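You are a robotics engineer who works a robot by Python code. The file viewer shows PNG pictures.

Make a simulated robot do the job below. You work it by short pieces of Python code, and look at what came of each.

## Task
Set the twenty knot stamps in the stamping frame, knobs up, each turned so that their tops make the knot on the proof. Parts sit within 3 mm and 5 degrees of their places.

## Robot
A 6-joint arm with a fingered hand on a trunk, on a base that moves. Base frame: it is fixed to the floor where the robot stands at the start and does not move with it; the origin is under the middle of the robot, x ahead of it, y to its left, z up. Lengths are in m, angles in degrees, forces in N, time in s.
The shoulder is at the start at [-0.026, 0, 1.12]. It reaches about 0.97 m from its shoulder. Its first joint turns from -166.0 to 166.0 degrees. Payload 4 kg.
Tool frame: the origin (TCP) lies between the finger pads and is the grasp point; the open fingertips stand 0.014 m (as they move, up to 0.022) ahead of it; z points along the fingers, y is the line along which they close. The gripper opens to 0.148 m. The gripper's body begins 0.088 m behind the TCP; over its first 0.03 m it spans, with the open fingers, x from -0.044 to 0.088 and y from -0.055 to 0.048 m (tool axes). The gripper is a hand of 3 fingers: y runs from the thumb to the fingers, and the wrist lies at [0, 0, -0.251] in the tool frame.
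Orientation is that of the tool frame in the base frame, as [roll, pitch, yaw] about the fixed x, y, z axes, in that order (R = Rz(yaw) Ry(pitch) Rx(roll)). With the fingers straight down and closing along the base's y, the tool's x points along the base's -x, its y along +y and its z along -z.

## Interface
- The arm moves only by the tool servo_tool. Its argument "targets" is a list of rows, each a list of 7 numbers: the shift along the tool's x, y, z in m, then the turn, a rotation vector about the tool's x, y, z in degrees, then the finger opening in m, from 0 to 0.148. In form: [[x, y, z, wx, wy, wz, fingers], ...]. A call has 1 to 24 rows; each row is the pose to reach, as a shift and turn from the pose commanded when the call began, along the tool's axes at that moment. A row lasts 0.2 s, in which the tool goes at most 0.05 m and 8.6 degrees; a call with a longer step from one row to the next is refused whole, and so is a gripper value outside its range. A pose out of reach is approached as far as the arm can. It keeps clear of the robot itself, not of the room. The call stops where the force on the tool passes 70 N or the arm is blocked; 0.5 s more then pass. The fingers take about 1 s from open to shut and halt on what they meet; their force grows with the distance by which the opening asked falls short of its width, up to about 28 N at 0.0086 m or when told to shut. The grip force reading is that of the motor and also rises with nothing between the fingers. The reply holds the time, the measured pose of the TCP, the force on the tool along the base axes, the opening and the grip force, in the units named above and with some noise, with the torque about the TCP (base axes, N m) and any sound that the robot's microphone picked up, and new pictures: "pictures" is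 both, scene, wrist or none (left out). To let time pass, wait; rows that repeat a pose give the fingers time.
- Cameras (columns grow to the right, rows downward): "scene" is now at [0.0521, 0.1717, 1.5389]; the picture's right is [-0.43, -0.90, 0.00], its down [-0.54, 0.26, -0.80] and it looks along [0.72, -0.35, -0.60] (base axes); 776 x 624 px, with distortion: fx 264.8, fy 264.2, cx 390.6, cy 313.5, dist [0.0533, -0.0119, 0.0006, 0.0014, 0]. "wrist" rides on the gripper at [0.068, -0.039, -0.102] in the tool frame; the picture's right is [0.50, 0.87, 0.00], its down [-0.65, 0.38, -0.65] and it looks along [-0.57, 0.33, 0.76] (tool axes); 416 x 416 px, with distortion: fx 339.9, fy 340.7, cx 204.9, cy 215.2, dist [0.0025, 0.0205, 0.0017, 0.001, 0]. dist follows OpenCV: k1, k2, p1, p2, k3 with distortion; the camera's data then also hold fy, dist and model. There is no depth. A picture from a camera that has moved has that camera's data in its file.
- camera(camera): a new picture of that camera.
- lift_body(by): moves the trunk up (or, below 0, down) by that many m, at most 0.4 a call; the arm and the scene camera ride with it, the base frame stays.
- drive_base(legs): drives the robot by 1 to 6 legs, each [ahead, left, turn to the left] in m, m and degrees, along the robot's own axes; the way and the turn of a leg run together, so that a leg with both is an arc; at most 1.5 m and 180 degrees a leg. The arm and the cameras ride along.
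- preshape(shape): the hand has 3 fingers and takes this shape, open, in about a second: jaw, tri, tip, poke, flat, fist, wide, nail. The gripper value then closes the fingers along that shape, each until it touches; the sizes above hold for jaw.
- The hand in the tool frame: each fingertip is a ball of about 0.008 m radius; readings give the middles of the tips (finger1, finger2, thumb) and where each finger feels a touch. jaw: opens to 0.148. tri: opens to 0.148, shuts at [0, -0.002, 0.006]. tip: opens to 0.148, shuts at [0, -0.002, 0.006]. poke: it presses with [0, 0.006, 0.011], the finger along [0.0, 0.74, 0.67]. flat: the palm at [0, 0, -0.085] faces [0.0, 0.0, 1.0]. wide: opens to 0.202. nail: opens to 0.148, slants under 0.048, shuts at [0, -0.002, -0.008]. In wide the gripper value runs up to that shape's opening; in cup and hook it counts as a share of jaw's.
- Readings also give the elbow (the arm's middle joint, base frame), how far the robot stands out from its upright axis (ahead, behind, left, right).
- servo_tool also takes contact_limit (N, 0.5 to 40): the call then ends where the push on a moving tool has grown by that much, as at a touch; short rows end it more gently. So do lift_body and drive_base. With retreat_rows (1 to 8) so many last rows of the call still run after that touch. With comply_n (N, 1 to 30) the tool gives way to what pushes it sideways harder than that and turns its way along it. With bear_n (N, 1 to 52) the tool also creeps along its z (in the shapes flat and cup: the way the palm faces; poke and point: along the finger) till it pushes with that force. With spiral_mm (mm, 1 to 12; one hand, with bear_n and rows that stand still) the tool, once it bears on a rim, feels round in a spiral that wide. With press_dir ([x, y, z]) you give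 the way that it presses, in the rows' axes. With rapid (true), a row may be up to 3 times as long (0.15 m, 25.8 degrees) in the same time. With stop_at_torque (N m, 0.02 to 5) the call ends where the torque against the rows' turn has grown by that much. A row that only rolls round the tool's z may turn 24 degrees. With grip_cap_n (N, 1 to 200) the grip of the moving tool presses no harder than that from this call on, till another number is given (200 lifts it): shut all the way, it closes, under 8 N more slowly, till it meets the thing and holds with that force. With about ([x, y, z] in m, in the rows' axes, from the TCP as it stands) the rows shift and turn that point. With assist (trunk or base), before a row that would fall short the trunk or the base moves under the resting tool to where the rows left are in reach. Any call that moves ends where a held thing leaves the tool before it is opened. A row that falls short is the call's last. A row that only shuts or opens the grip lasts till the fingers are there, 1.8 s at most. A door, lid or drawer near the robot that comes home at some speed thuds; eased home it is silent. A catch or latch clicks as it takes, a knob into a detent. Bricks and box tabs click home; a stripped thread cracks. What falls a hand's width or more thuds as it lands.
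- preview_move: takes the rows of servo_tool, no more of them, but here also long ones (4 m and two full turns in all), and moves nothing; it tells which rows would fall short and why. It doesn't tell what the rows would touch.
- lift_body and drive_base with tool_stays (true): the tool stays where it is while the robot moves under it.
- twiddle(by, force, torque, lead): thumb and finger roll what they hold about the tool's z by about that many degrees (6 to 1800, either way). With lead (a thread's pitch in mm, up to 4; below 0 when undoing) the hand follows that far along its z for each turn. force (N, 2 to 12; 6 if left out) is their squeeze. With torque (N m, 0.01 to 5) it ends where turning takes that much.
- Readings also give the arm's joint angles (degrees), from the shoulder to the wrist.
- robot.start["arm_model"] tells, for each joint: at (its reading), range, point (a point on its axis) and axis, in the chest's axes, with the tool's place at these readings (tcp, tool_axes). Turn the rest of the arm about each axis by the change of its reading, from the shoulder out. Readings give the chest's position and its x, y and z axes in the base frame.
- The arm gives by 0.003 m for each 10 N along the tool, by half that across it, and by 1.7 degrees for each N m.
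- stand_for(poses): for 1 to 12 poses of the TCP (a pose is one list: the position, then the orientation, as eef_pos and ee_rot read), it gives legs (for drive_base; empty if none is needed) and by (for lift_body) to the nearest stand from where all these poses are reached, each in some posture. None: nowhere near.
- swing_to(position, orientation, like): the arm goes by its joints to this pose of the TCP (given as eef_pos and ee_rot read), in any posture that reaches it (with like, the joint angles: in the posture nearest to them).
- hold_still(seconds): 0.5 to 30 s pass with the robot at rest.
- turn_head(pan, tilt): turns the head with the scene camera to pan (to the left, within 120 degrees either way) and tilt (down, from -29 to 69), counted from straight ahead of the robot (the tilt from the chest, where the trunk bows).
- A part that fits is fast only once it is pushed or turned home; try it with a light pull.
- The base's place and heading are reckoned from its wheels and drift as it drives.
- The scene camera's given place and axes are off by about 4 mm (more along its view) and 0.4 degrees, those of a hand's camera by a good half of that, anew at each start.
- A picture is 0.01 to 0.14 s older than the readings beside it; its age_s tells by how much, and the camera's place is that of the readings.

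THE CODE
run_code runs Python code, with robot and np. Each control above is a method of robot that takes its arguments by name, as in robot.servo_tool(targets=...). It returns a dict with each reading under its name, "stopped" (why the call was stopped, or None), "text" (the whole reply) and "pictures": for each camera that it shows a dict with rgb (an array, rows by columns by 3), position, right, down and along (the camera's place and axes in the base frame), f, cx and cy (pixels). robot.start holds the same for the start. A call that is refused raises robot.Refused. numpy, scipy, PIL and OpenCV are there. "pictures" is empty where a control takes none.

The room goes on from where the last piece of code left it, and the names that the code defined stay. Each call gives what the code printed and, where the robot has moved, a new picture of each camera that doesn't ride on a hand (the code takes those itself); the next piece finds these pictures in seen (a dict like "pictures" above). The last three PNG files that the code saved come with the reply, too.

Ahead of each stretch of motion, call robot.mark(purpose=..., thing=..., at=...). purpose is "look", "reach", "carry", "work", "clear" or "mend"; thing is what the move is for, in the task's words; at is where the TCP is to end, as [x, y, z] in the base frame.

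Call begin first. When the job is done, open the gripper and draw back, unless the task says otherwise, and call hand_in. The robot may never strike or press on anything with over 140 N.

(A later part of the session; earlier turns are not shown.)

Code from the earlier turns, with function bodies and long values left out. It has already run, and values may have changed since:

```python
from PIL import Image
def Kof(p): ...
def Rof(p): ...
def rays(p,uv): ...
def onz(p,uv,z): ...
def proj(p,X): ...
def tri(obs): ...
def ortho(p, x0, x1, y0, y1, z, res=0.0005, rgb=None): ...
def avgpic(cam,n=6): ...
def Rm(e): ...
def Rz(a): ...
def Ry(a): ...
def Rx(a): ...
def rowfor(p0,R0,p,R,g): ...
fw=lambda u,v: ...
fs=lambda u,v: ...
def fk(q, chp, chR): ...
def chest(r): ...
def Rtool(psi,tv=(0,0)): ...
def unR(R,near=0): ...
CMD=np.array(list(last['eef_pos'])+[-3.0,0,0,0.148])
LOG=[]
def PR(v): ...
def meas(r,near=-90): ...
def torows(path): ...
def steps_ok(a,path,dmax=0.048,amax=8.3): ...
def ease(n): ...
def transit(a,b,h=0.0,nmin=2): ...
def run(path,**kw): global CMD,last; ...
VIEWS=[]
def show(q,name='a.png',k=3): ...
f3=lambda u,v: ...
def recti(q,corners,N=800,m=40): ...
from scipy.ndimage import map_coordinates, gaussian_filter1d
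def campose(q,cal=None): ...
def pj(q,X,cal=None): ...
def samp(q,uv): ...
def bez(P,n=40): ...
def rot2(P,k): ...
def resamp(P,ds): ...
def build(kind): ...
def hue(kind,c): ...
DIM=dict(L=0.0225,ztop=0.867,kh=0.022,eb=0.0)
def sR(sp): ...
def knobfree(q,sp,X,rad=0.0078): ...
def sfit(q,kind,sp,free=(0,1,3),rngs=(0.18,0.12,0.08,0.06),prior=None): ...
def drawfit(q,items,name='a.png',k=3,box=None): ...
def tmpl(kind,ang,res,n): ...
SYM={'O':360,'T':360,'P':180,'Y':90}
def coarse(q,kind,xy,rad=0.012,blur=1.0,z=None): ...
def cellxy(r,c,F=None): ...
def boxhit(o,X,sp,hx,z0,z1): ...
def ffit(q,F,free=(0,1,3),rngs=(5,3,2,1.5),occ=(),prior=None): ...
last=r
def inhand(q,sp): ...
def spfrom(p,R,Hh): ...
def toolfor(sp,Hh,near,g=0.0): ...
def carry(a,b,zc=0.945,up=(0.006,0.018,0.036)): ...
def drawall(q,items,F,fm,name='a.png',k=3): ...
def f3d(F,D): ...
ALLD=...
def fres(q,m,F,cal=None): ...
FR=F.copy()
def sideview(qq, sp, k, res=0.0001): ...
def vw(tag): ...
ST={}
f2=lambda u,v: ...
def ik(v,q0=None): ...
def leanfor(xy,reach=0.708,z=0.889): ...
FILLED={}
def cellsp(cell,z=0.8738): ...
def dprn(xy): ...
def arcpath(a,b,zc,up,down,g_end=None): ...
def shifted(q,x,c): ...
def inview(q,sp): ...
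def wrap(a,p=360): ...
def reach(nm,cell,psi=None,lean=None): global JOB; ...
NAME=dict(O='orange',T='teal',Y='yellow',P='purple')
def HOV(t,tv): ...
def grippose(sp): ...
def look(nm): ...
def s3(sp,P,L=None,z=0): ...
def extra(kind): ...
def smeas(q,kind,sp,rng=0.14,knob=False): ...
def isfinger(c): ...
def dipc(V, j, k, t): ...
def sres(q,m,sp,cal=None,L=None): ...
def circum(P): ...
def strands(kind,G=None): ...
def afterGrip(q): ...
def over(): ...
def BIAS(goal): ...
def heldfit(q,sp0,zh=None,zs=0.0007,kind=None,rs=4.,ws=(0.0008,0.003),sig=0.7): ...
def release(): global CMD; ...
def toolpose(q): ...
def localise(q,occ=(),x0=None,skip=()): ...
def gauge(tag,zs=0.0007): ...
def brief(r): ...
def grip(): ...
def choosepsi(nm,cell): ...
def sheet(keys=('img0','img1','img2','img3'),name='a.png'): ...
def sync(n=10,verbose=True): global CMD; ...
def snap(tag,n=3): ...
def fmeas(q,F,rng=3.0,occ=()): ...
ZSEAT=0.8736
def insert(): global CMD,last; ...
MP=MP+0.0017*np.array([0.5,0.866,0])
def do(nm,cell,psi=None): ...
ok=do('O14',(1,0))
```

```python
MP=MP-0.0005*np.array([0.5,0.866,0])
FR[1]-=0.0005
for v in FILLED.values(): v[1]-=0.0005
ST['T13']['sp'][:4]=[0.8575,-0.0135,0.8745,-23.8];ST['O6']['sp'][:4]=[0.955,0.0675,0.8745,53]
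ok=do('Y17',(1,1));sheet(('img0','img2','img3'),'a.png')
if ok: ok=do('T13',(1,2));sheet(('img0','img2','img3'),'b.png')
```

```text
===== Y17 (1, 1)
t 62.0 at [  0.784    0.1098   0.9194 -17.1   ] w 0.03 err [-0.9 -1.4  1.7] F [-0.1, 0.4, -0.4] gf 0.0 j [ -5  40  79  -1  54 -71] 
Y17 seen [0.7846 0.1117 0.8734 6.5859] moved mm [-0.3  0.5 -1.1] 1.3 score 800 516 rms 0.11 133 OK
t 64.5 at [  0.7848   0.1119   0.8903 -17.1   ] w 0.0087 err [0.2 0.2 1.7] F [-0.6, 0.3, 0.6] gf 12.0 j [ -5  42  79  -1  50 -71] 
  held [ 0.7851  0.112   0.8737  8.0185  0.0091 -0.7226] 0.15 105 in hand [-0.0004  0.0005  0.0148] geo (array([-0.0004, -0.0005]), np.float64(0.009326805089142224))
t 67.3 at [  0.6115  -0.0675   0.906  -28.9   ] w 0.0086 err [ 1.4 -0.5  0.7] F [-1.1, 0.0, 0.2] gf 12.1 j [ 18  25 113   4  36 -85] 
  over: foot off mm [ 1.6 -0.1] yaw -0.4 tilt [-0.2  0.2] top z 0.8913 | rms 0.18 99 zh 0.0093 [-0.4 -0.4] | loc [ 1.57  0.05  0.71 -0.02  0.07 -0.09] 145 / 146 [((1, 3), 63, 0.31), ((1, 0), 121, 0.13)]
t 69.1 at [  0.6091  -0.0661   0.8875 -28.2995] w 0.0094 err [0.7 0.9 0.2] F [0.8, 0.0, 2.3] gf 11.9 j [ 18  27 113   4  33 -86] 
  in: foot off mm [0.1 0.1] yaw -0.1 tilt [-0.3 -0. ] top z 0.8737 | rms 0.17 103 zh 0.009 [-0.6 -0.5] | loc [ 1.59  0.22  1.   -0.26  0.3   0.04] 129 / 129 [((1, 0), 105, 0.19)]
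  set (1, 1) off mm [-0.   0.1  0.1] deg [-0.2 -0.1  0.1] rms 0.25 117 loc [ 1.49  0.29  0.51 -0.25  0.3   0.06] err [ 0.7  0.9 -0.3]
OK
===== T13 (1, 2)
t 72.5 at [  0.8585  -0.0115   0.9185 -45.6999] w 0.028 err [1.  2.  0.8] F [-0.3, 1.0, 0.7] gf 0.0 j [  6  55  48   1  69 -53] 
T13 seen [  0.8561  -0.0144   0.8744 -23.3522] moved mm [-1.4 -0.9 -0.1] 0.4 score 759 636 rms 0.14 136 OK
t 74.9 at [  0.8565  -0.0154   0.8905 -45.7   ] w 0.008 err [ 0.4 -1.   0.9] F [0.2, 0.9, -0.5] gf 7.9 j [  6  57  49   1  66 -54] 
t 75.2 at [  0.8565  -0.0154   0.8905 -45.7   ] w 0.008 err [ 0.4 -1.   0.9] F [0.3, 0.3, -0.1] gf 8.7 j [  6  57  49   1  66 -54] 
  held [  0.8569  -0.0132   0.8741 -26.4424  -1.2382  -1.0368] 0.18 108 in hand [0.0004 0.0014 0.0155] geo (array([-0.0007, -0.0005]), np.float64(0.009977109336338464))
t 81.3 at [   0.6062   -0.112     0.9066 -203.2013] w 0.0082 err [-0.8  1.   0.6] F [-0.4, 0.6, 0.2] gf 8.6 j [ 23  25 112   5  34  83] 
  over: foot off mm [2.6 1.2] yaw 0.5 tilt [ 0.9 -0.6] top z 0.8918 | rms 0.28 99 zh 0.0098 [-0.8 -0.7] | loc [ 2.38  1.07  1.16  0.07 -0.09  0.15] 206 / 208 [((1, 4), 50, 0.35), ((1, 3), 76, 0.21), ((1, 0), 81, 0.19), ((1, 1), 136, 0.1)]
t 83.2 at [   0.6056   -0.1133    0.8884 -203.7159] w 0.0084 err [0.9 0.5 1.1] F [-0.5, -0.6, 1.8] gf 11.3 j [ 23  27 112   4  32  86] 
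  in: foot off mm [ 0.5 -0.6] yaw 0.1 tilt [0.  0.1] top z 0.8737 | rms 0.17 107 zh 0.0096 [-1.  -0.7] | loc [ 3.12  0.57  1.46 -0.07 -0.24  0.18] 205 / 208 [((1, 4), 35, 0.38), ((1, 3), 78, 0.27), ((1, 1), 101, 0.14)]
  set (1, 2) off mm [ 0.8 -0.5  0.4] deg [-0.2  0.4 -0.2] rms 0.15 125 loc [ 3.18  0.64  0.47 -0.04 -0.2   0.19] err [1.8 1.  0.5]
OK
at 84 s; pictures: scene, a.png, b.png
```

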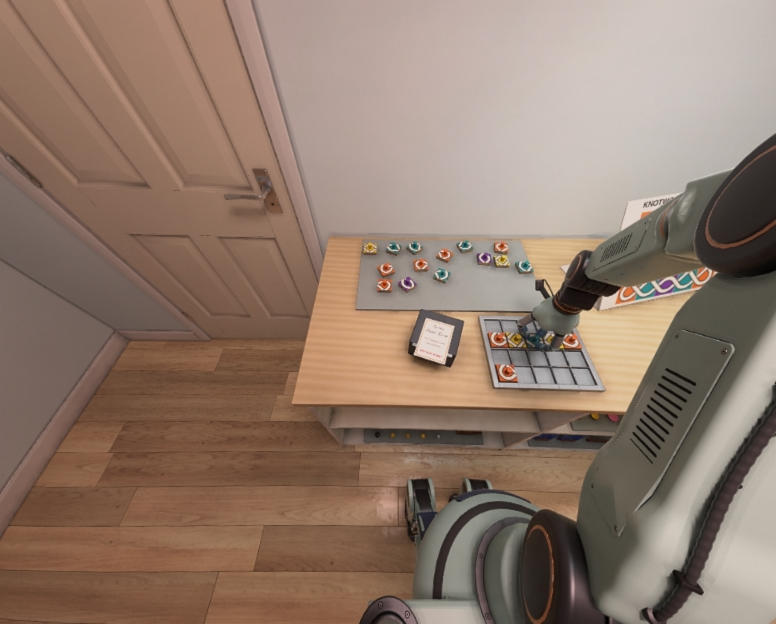

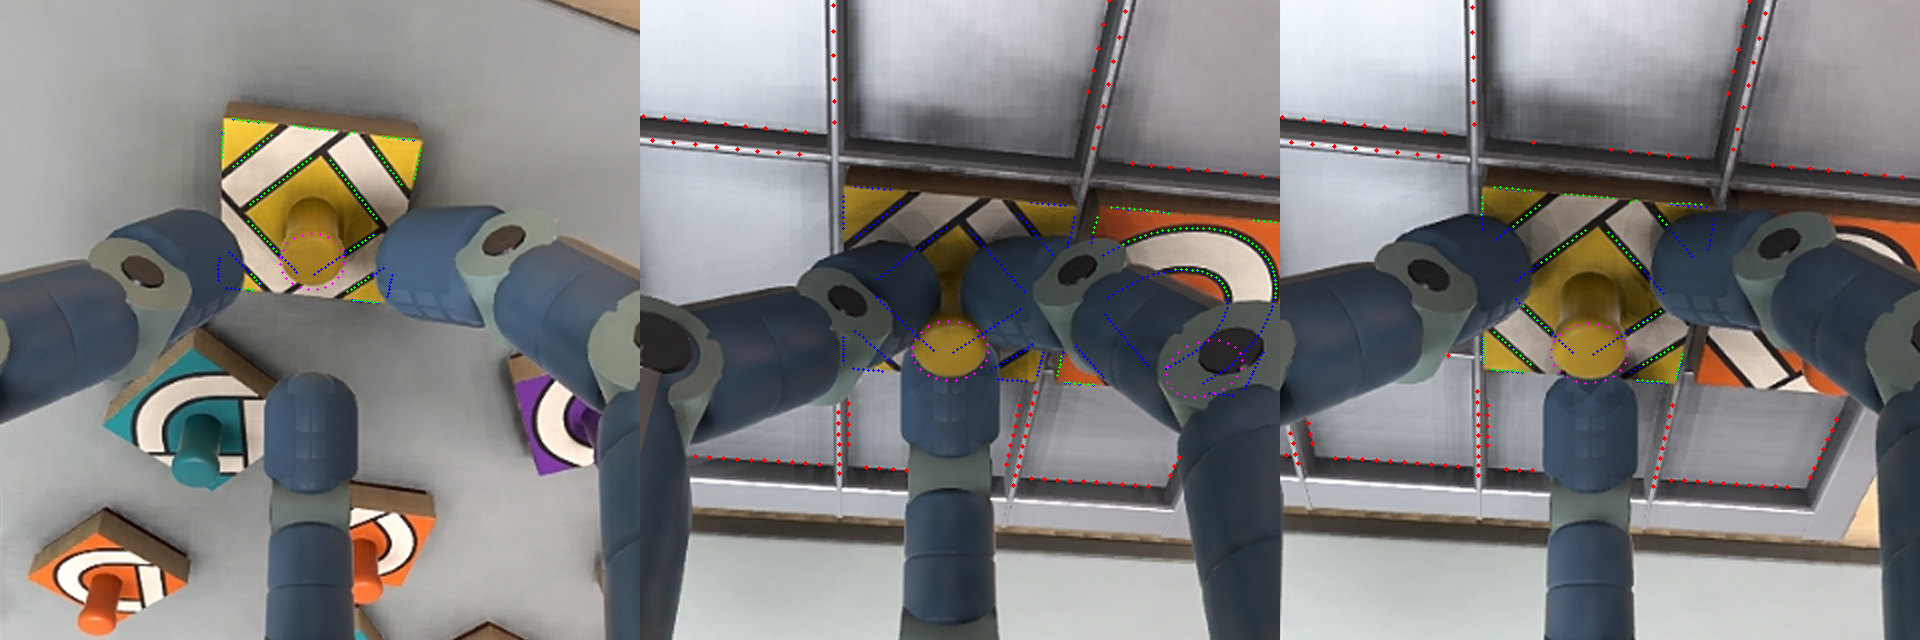

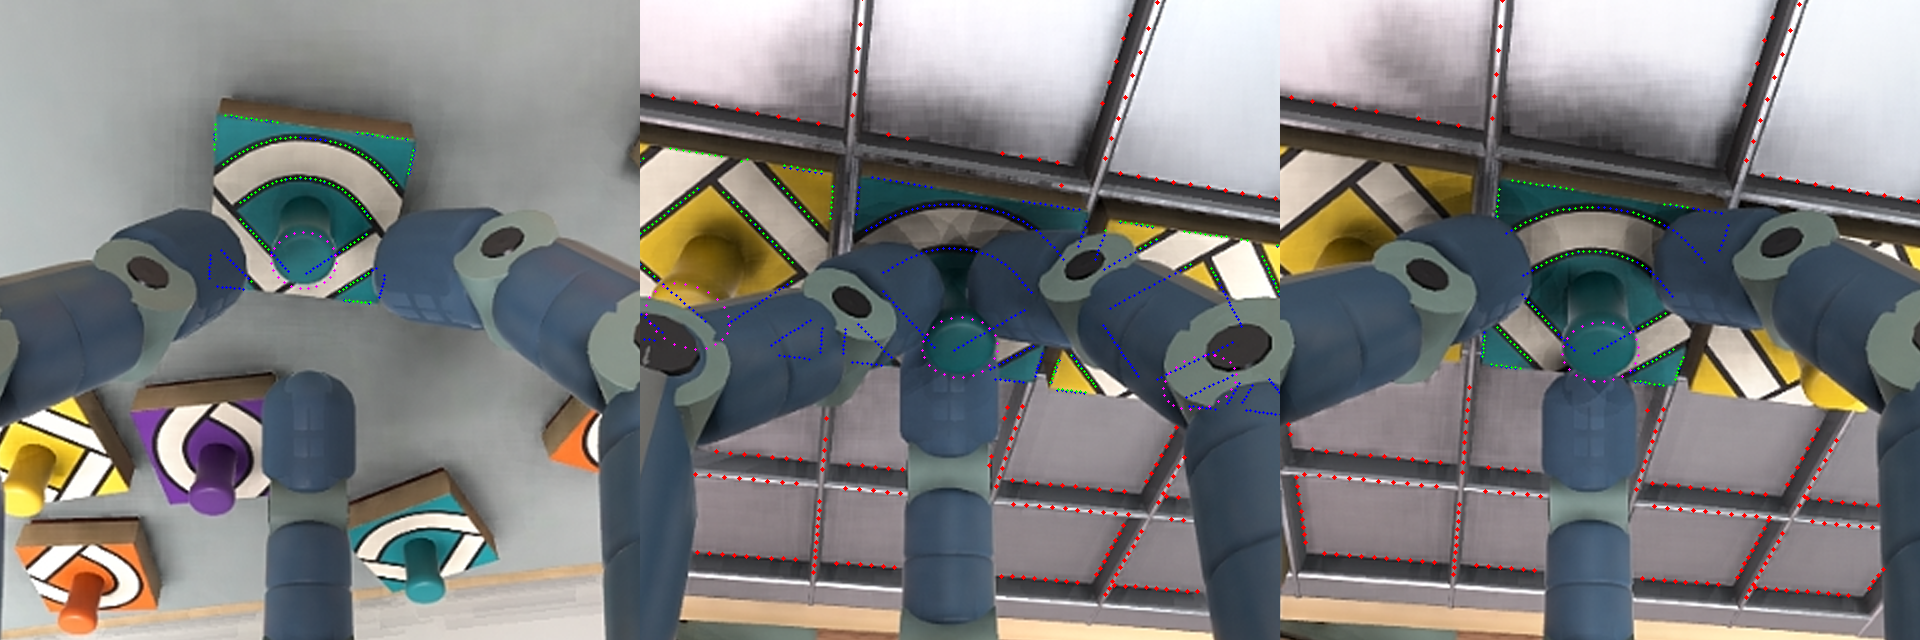

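```python
def BIAS(goal): return np.array([-0.0017,-0.0004])
ok=do('T12',(0,1));sheet(('img0','img2','img3'),'a.png')
if ok: ok=do('P16',(0,2));sheet(('img0','img2','img3'),'b.png')
```

```text
===== T12 (0, 1)
t 87.0 at [   0.8615    0.0955    0.9179 -145.9   ] w 0.0317 err [-0.3  1.4  0.2] F [-1.0, 0.6, -0.2] gf 0.1 j [-3 54 50 -1 68 56] 
T12 seen [ 0.8592  0.0926  0.8735 57.5286] moved mm [-2.6 -1.5 -1. ] 1.4 score 646 609 rms 0.14 150 OK
t 89.6 at [   0.8582    0.0927    0.8881 -146.    ] w 0.0073 err [-1.   0.1 -0.6] F [-0.1, 0.5, -0.2] gf 8.3 j [-3 56 52 -1 65 56] 
  held [ 0.8583  0.092   0.8743 59.0134 -0.3196 -0.2635] 0.25 91 in hand [-0.001   0.      0.0144] geo (array([-0.0011, -0.0003]), np.float64(0.008912046045695919))
t 94.2 at [  0.6554  -0.0703   0.9042 -28.6996] w 0.0088 err [-0.4 -0.4 -0.7] F [0.6, -0.3, -0.4] gf 8.7 j [ 16  29 104   3  40 -82] 
  over: foot off mm [-0.4 -1.2] yaw 0.3 tilt [-0.6 -1.9] top z 0.8909 | rms 0.22 107 zh 0.0088 [-0.9  0. ] | loc [ 0.58 -0.26  0.22  0.03  0.16  0.12] 39 / 39 [((1, 0), 128, 0.2), ((1, 1), 101, 0.12), ((1, 2), 101, 0.14)]
t 95.9 at [  0.6567  -0.067    0.8885 -29.2884] w 0.0088 err [-0.3  1.9  1.2] F [-0.7, 0.4, 0.2] gf 8.3 j [ 16  32 102   3  41 -81] 
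  in: foot off mm [0.6 0.4] yaw -0.1 tilt [0.1 0. ] top z 0.8747 | rms 0.21 108 zh 0.0088 [-0.8  0.1] | loc [ 1.21  0.18  1.71  0.04  0.07 -0.03] 23 / 23 [((1, 0), 108, 0.22), ((1, 1), 100, 0.14), ((1, 2), 99, 0.13)]
  set (0, 1) off mm [0.4 0.3 0.1] deg [ 0.  -0.1 -0.2] rms 0.21 132 loc [ 1.2   0.17  1.95  0.02  0.06 -0.02] err [-0.3  1.8  1.4]
OK
===== P16 (0, 2)
t 99.8 at [  0.8331   0.2143   0.917  -76.3998] w 0.0289 err [ 1.9  0.8 -0.7] F [0.4, 0.4, 0.7] gf 0.1 j [-14  50  58  -2  64  -2] 
P16 seen [ 0.8261  0.2083  0.8752 34.1385] moved mm [-5.  -5.1  0.7] -1.3 score 745 527 rms 0.15 146 OK
t 102.1 at [  0.8249   0.2081   0.891  -76.2998] w 0.0075 err [-1.2 -0.2  0.6] F [0.0, 0.1, 0.1] gf 12.1 j [-13  51  62  -2  60  -2] 
  held [ 0.8263  0.2071  0.875  35.3346 -0.2122  0.6832] 0.17 105 in hand [-0.0012 -0.0001  0.0154] geo (array([0.0002, 0.0008]), np.float64(0.009924552929055811))
t 105.6 at [  0.6528  -0.1174   0.9059 -25.8995] w 0.0075 err [ 0.6  0.5 -0. ] F [-0.3, -0.1, -0.6] gf 12.0 j [ 22  31 100   5  42 -93] 
  over: foot off mm [ 0.9 -0.6] yaw -0.4 tilt [-0.4  0. ] top z 0.8915 | rms 0.18 107 zh 0.0099 [-0.   0.7] | loc [ 2.38 -0.15  0.98 -0.03  0.11  0.1 ] 37 / 37 [((1, 3), 72, 0.21), ((1, 1), 118, 0.14), ((1, 2), 106, 0.14), ((0, 1), 85, 0.06)]
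t 107.2 at [  0.652   -0.1182   0.8879 -25.4   ] w 0.0075 err [ 0.7 -0.8  0.3] F [-0.5, 0.0, 0.7] gf 11.7 j [ 22  33 101   6  40 -94] 
  in: foot off mm [-0.3 -0.3] yaw 0.1 tilt [0.2 0. ] top z 0.8738 | rms 0.14 109 zh 0.0099 [-0.1  0.7] | loc [ 2.06 -0.55  1.68  0.08  0.09  0.21] 23 / 23 [((1, 3), 67, 0.23), ((1, 1), 117, 0.13), ((1, 2), 99, 0.14), ((0, 1), 83, 0.09)]
  set (0, 2) off mm [-0.9 -0.4  0.7] deg [-0.7 -0.2  0.3] rms 0.2 132 loc [ 1.97 -0.41  1.04  0.03  0.07  0.21] err [0.7 0.5 0.4]
OK
at 108 s; pictures: scene, a.png, b.png
```

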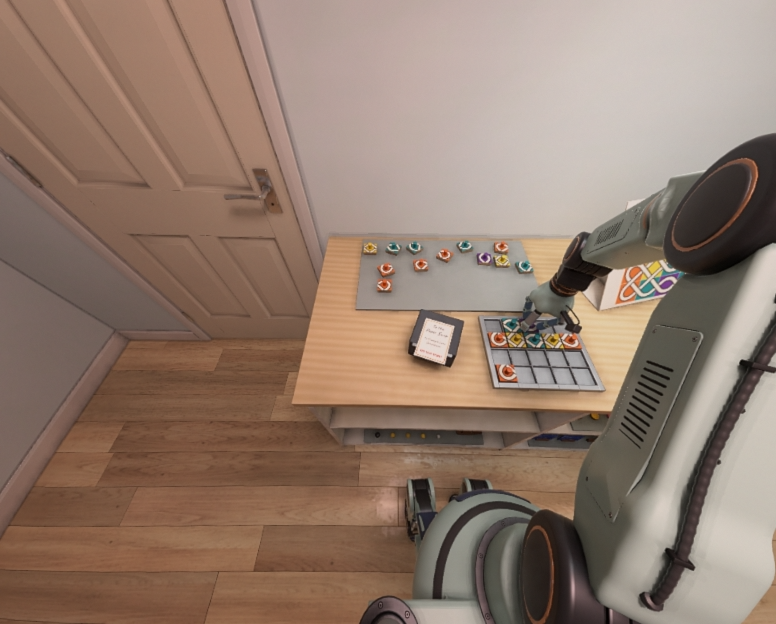

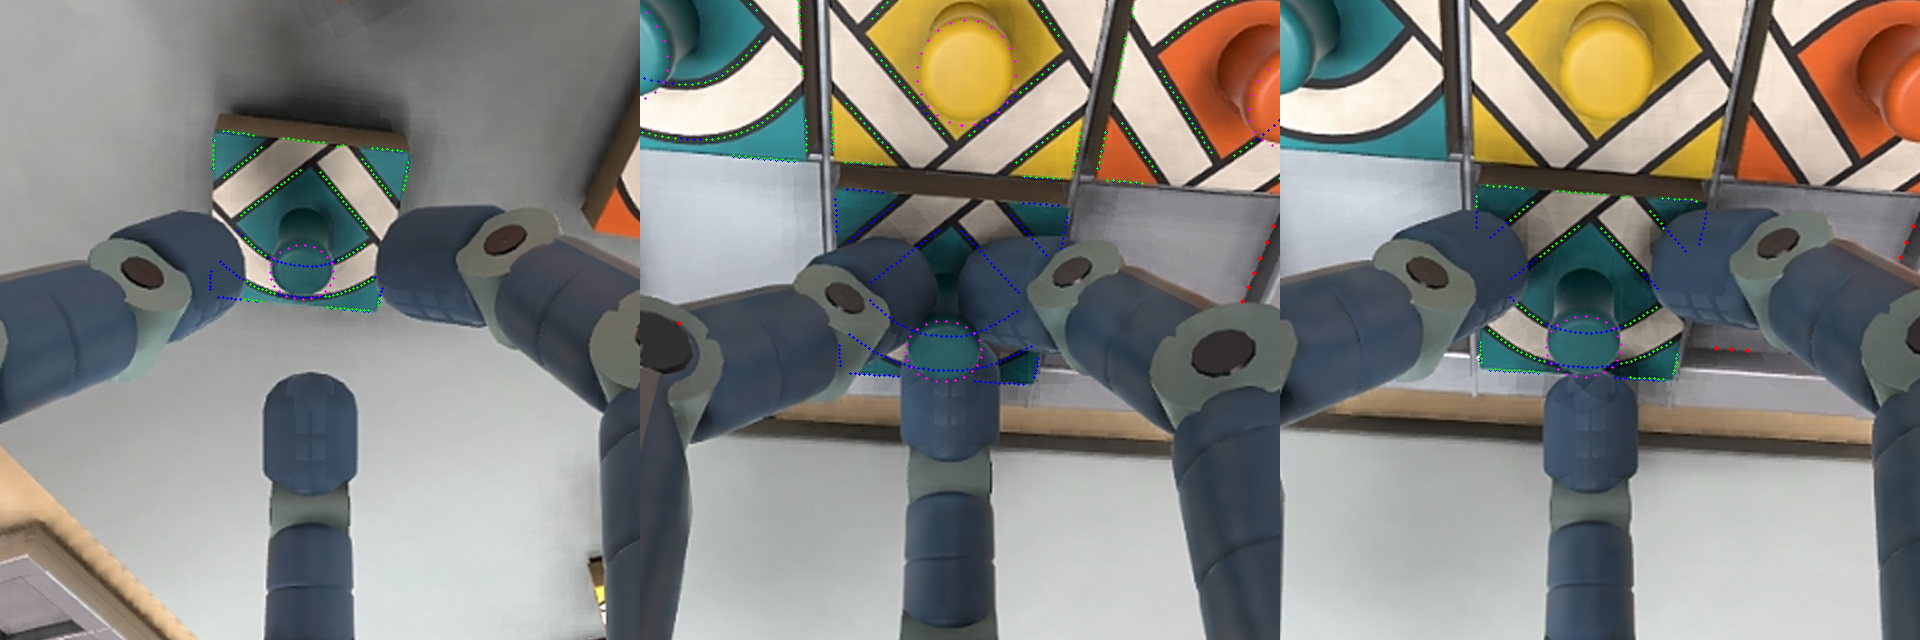

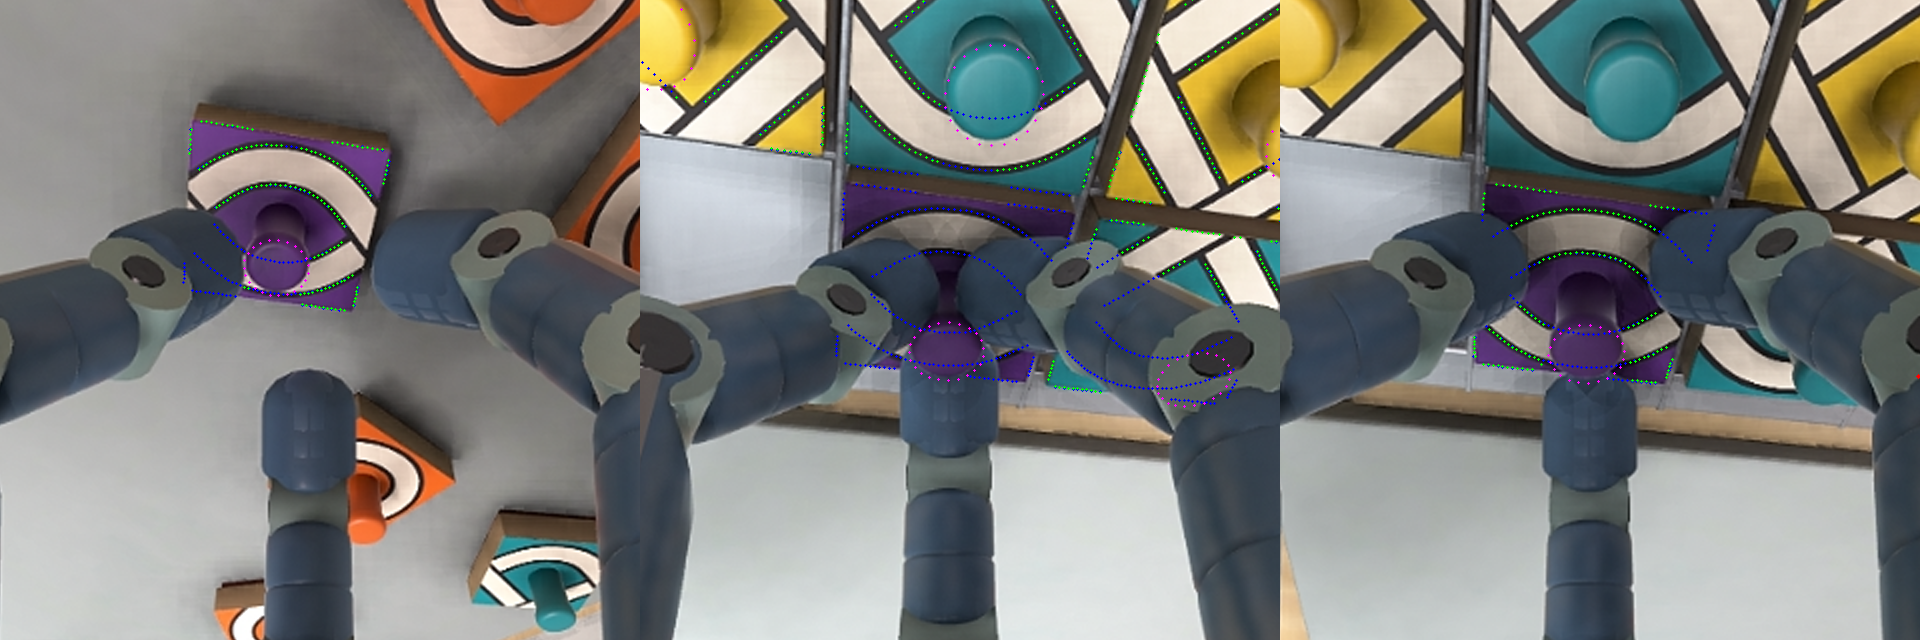

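```python
def update(q,verbose=True):
    """refresh the places of the stamps on the mat that this view shows well"""
    for nm,d in ST.items():
        if 'done' in d or nm==JOB['nm'] or not inview(q,d['sp']): continue
        dist=np.linalg.norm(d['sp'][:3]-campose(q)[0])
        if dist>d.get('dist',9): continue
        a,s1,s2=coarse(q,nm[0],d['sp'][:2],rad=0.012)
        if abs(wrap(a[3]-d['sp'][3],SYM[nm[0]]))>12: continue
        a,m=sfit(q,nm[0],a)
        if m is not None and m['in']>70 and m['rms']<0.4:
            if verbose: print('  upd',nm,((a-d['sp'])[:2]*1e3).round(1),round(wrap(a[3]-d['sp'][3],SYM[nm[0]]),1),round(dist,2))
            d['sp']=a;d['dist']=dist
for v in VIEWS:
    if 'given' in v and v['tag'].startswith('hover') and v['tag']!='hoverO18': update(v)
for nm in('O15','O10','O11','T2','T3'):
    if 'dist' not in ST[nm]: ST[nm]['sp'][:2]+=[-0.003,-0.003]
ok=do('O15',(0,4));sheet(('img0','img2','img3'),'a.png')
def heldbest(q,base,zh):
    """try several tilts between the stamp's last pose and the tool's axis"""
    p,R=toolpose(q);psi,tv=unR(R);best=None;piv=base[:3]+sR(base)@[0,0,0.009]
    n=1 if np.linalg.norm(tv-base[4:])<3 else int(np.linalg.norm(tv-base[4:])/4)+2
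    for fr in np.linspace(0,1,n):
        s0=base.copy();s0[4:]=base[4:]+(tv-base[4:])*fr;s0[:3]=piv-sR(s0)@[0,0,0.009]
        a,m=heldfit(q,s0,zh,0.0015 if n>1 else 0.0007,ws=(0.0015,0.003) if n>1 else (0.0008,0.003))
        if m is not None:
            sc=np.exp(-(m['r']/0.5)**2).sum()
            if best is None or sc>best[0]: best=(sc,a,m)
    return (base,None) if best is None else best[1:]
def afterGrip(q,base=None):
    s2,m=heldbest(q,JOB['sp'].copy() if base is None else base,None if JOB['t']==0 else JOB.get('zh',0.0095))
    JOB['HH']=inhand(q,s2);JOB['img1']=drawfit(q,[(JOB['kind'],s2,m)],None,2);JOB['held']=s2
    if m is None: return False
    JOB['zh']=m['geo'][1]
    print('  held',s2,round(m['rms'],2),m['in'],'in hand',JOB['HH'][0],'tilt to tool',round(np.degrees(np.arccos(-JOB['HH'][1][2,2])),1),'geo',m['geo'],q['r']['fingertips'],q['r'].get('touch'));return m['in']>30 and m['rms']<0.45
if ok:
    ok=reach('O11',(0,0),choosepsi('O11',(0,0))) and grip();print(ok,JOB['t'],JOB['tv']);sheet(('img0','img1'),'b.png')
```

```text
upd T4 [0.9 1. ] 0.4 0.31
  upd O5 [0.5 1.9] -1.7 0.27
  upd P7 [0.7 2.4] -3.0 0.24
  upd Y8 [-0.1  1.6] 0.5 0.22
  upd T2 [-6.7 -1.3] -1.2 0.36
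  upd O6 [-3.   2.3] 1.0 0.29
  upd O11 [-4.5 -1.3] 1.9 0.26
  upd T4 [-2.8 -4. ] -0.4 0.26
  upd P7 [-2.1 -3.3] -0.1 0.22
  upd T9 [-2.1  0.1] -2.0 0.38
  upd T3 [-3.5 -5.5] -0.5 0.28
  upd O10 [-3.7 -5.5] -0.8 0.19
  upd O11 [ 0.8 -3.2] -0.7 0.23
  upd O15 [-3.1 -4.5] -0.2 0.15
===== O15 (0, 4)
t 111.4 at [  0.8252   0.2827   0.9177 -26.3997] w 0.0306 err [ 0.5  1.4 -0. ] F [0.8, 1.1, 0.2] gf 0.0 j [-20  52  54  -3  66 -46] 
O15 seen [ 0.8234  0.2822  0.8744 85.9792] moved mm [-1.2  0.9 -0.1] 0.2 score 569 531 rms 0.15 162 OK
t 114.0 at [  0.8235   0.2834   0.8903 -26.2998] w 0.0094 err [0.1 1.2 0.7] F [0.3, 0.3, 0.0] gf 11.8 j [-20  54  56  -3  63 -46] 
  held [ 0.8231  0.2817  0.8745 85.885  -0.9921  0.6627] 0.18 99 in hand [ 0.     -0.0006  0.015 ] geo (array([-0.0008, -0.0003]), np.float64(0.009543874408379754))
t 118.0 at [  0.6465  -0.2129   0.9063 -26.299 ] w 0.0094 err [-0.4  1.   0.8] F [0.1, 0.1, -0.4] gf 11.6 j [  31   36   91    7   46 -103] 
  over: foot off mm [-1.  -0.6] yaw 0.0 tilt [-0.3 -0. ] top z 0.8913 | rms 0.24 107 zh 0.0095 [-1.1 -0.3] | loc [ 0.4  -0.14  0.79 -0.01  0.02 -0.22] 7 / 7 [((1, 4), 115, 0.12), ((1, 3), 115, 0.09), ((0, 2), 77, 0.09)]
t 119.9 at [  0.6483  -0.214    0.8887 -26.3   ] w 0.0094 err [ 0.4 -0.6  1.3] F [-0.6, 0.1, 1.7] gf 12.6 j [  31   38   90    8   45 -103] 
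  in: foot off mm [ 0.4 -0.5] yaw 0.0 tilt [-0.1 -0.3] top z 0.8737 | rms 0.15 105 zh 0.0093 [-1.  -0.3] | loc [ 0.79 -0.63  1.03  0.03  0.02 -0.17] 5 / 5 [((1, 4), 124, 0.12), ((1, 3), 106, 0.14), ((0, 2), 44, 0.15)]
  set (0, 4) off mm [-0.  -0.5  0.4] deg [-0.3 -0.1  0.1] rms 0.23 125 loc [ 0.85 -0.73  0.84  0.08  0.06 -0.19] err [ 0.4 -0.6  1.2]
OK
t 124.2 at [  0.9083   0.1556   0.9183 -20.9078] w 0.0294 err [-0.4  0.3  0.1] F [-0.5, -0.9, -0.2] gf 0.1 j [ -8  62  35  -1  71 -64] 
O11 seen [   0.9092    0.1583    0.8745 -178.5329] moved mm [-0.  3.  0.] 0.3 score 665 623 rms 0.19 141 OK
t 126.4 at [  0.909    0.1587   0.8908 -20.8078] w 0.0083 err [0.3 0.5 0.5] F [0.0, 0.0, -0.2] gf 12.0 j [ -8  63  36  -1  68 -64] 
  held [   0.9111    0.1614    0.8758 -175.7444    0.678    -4.0936] 0.22 97 in hand [0.0001 0.0032 0.0147] tilt to tool 1.4 geo (array([-0.0006,  0.0002]), np.float64(0.00917651863978616)) [[0.0111, 0.0064, 0.0046], [-0.0102, 0.0062, 0.0047], [-0.0002, -0.008, 0.0052]] [[0.006, 0.0053, 0.0046], [-0.0049, 0.0051, 0.0037], [0.0005, -0.0032, 0.0058]]
True 5.5 [ 0.4651 -5.4803]
at 126 s; pictures: scene, a.png, b.png
```

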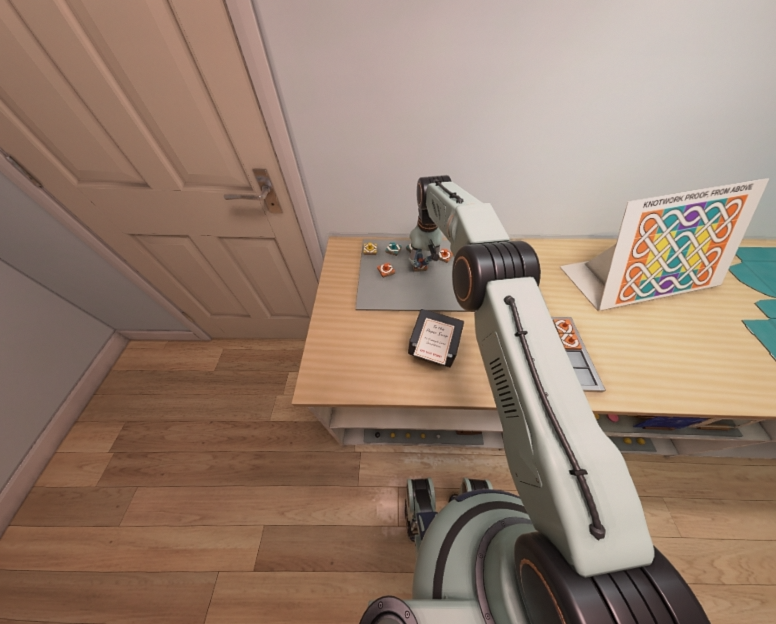

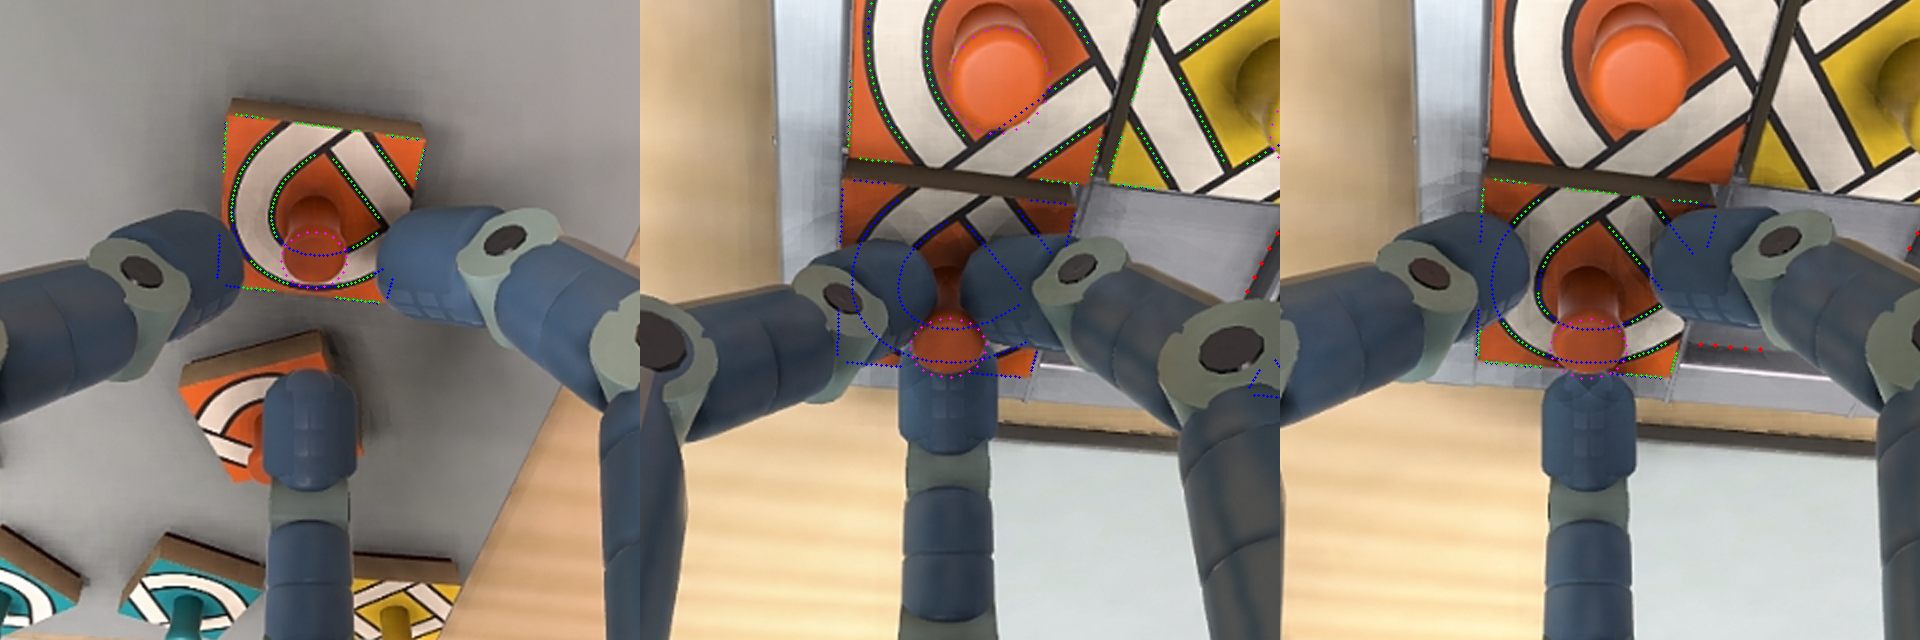

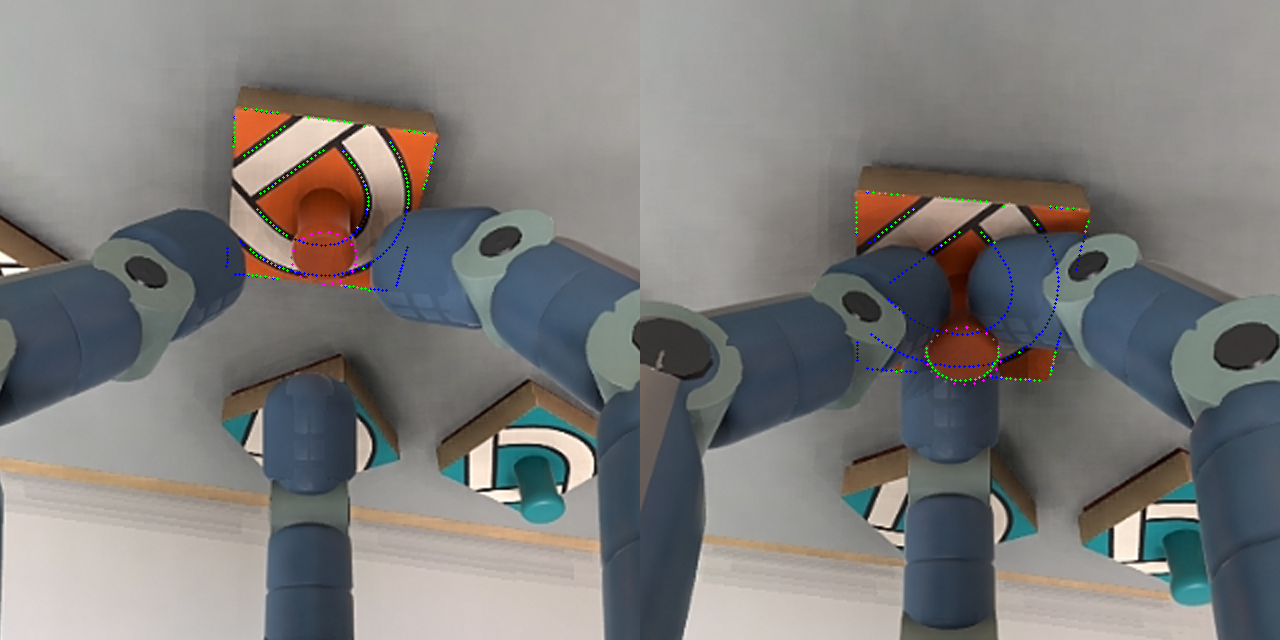

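```python
def tilt2tool(): return round(float(np.degrees(np.arccos(-JOB['HH'][1][2,2]))),1)
update(JOB['q'])
ok=over();print('tilt to tool',tilt2tool());ok=ok and np.abs(JOB['off'][:2]).max()<5 and insert() and release();print(ok);sheet(('img1','img2','img3'),'a.png')
def do(nm,cell,psi=None):
    print('=====',nm,cell)
    ok=reach(nm,cell,choosepsi(nm,cell) if psi is None else psi)
    if ok: update(JOB['q'])
    ok=ok and grip() and over();print('  lean',JOB['t'],'tilt to tool',tilt2tool() if 'HH' in JOB else None)
    if ok and (np.abs(JOB['off'][:2]).max()>5 or np.abs(JOB['s2'][4:]).max()>7): ok=False
    ok=ok and insert() and release()
    print('OK' if ok else 'HALT');return ok
if ok: ok=do('O10',(3,4));sheet(('img0','img1','img3'),'b.png')
```

```text
upd T2 [2.3 0.4] 0.4 0.24
t 129.5 at [  0.6576  -0.0255   0.9053 -28.9939] w 0.0073 err [-0.5 -0.2  0.1] F [0.5, 0.3, -0.2] gf 12.1 j [ 11  27 108   3  36 -77] 
  over: foot off mm [-0.4 -0.2] yaw -0.2 tilt [-0.  -1.1] top z 0.8913 | rms 0.21 89 zh 0.0091 [-0.9 -0.2] | loc [ 0.52 -0.08  0.71 -0.    0.   -0.05] 0 / 0 [((1, 0), 117, 0.26), ((1, 1), 90, 0.13), ((0, 1), 121, 0.18), ((0, 2), 96, 0.15)]
tilt to tool 0.5
t 131.3 at [  0.6586  -0.0244   0.887  -28.9004] w 0.0074 err [-0.4  0.7 -0.1] F [-0.7, -0.6, 0.4] gf 12.0 j [ 11  29 107   2  36 -77] 
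  in: foot off mm [0.4 0.4] yaw 0.1 tilt [-0.6  0.2] top z 0.8738 | rms 0.23 101 zh 0.009 [-0.8 -0.4] | loc [ 1.09  0.37  1.29  0.01  0.   -0.19] 0 / 0 [((1, 0), 124, 0.3), ((1, 1), 92, 0.2), ((0, 1), 99, 0.09)]
  set (0, 0) off mm [0.2 0.4 0.4] deg [-0.2 -0.1  0.3] rms 0.22 129 loc [ 1.12  0.42  0.77  0.02 -0.03 -0.16] err [-0.4  0.8 -0.6]
True
===== O10 (3, 4)
t 135.5 at [  0.8925   0.2735   0.9184 -90.0758] w 0.0296 err [-0.7 -0.   0.1] F [-0.4, 0.0, 0.8] gf 0.0 j [-18  62  35  -3  69  15] 
O10 seen [  0.8941   0.2748   0.874  -68.9064] moved mm [ 0.3  1.1 -0.5] -0.5 score 579 512 rms 0.12 156 OK
  upd T2 [-1.4 -1.9] -0.8 0.23
  upd T3 [-2.   2.6] -0.7 0.27
t 137.8 at [  0.8944   0.2742   0.8911 -90.5799] w 0.0089 err [ 0.9 -0.4  1.3] F [-1.1, -0.2, 0.0] gf 8.1 j [-18  64  35  -3  67  16] 
  held [  0.8939   0.275    0.8744 -65.7699   0.9791  -3.6266] 0.13 91 in hand [-0.     -0.0014  0.0154] tilt to tool 2.7 geo (array([-0.0007, -0.0002]), np.float64(0.009943896115414312)) [[0.0097, 0.0059, 0.0061], [-0.0091, 0.0052, 0.0063], [-0.0004, -0.013, 0.0045]] [[0.006, 0.0015, 0.0054], [-0.004, 0.0011, 0.0052], [0.0003, -0.007, 0.0049]]
t 142.2 at [  0.5039  -0.2044   0.9056 -28.6136] w 0.0094 err [ 0.4 -0.7 -0.3] F [0.5, -0.9, -0.3] gf 8.5 j [  42   24  116   13   36 -117] 
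  over: foot off mm [ 0.3 -1.6] yaw -0.2 tilt [ 0.5 -0.8] top z 0.8916 | rms 0.14 117 zh 0.0097 [-1.   0.7] | loc [ 1.2  -1.14  0.86  0.03  0.14  0.01] 67 / 67 [((1, 4), 98, 0.07), ((1, 3), 168, 0.1), ((1, 2), 76, 0.15), ((0, 2), 128, 0.13), ((0, 4), 84, 0.06)]
  lean 6.5 tilt to tool 2.2
t 144.1 at [  0.5047  -0.2014   0.8881 -28.5227] w 0.0095 err [1.1 0.6 0.6] F [-0.2, -2.3, 1.5] gf 10.7 j [  41   27  116   12   34 -115] 
  in: foot off mm [-0.2  0.4] yaw 0.1 tilt [-0.2 -0.1] top z 0.8739 | rms 0.12 115 zh 0.0096 [-1.   1.1] | loc [ 1.03 -0.37  1.38  0.16  0.24 -0.03] 68 / 68 [((1, 4), 105, 0.12), ((1, 3), 170, 0.08), ((1, 2), 74, 0.17), ((0, 2), 127, 0.15), ((0, 4), 88, 0.09)]
  set (3, 4) off mm [-0.2  0.3  0.1] deg [ 0.1  0.2 -0.2] rms 0.17 137 loc [ 0.99  0.33  1.05  0.23  0.25 -0.03] err [ 0.6 -0.4  0.4]
OK
at 145 s; pictures: scene, a.png, b.png
```

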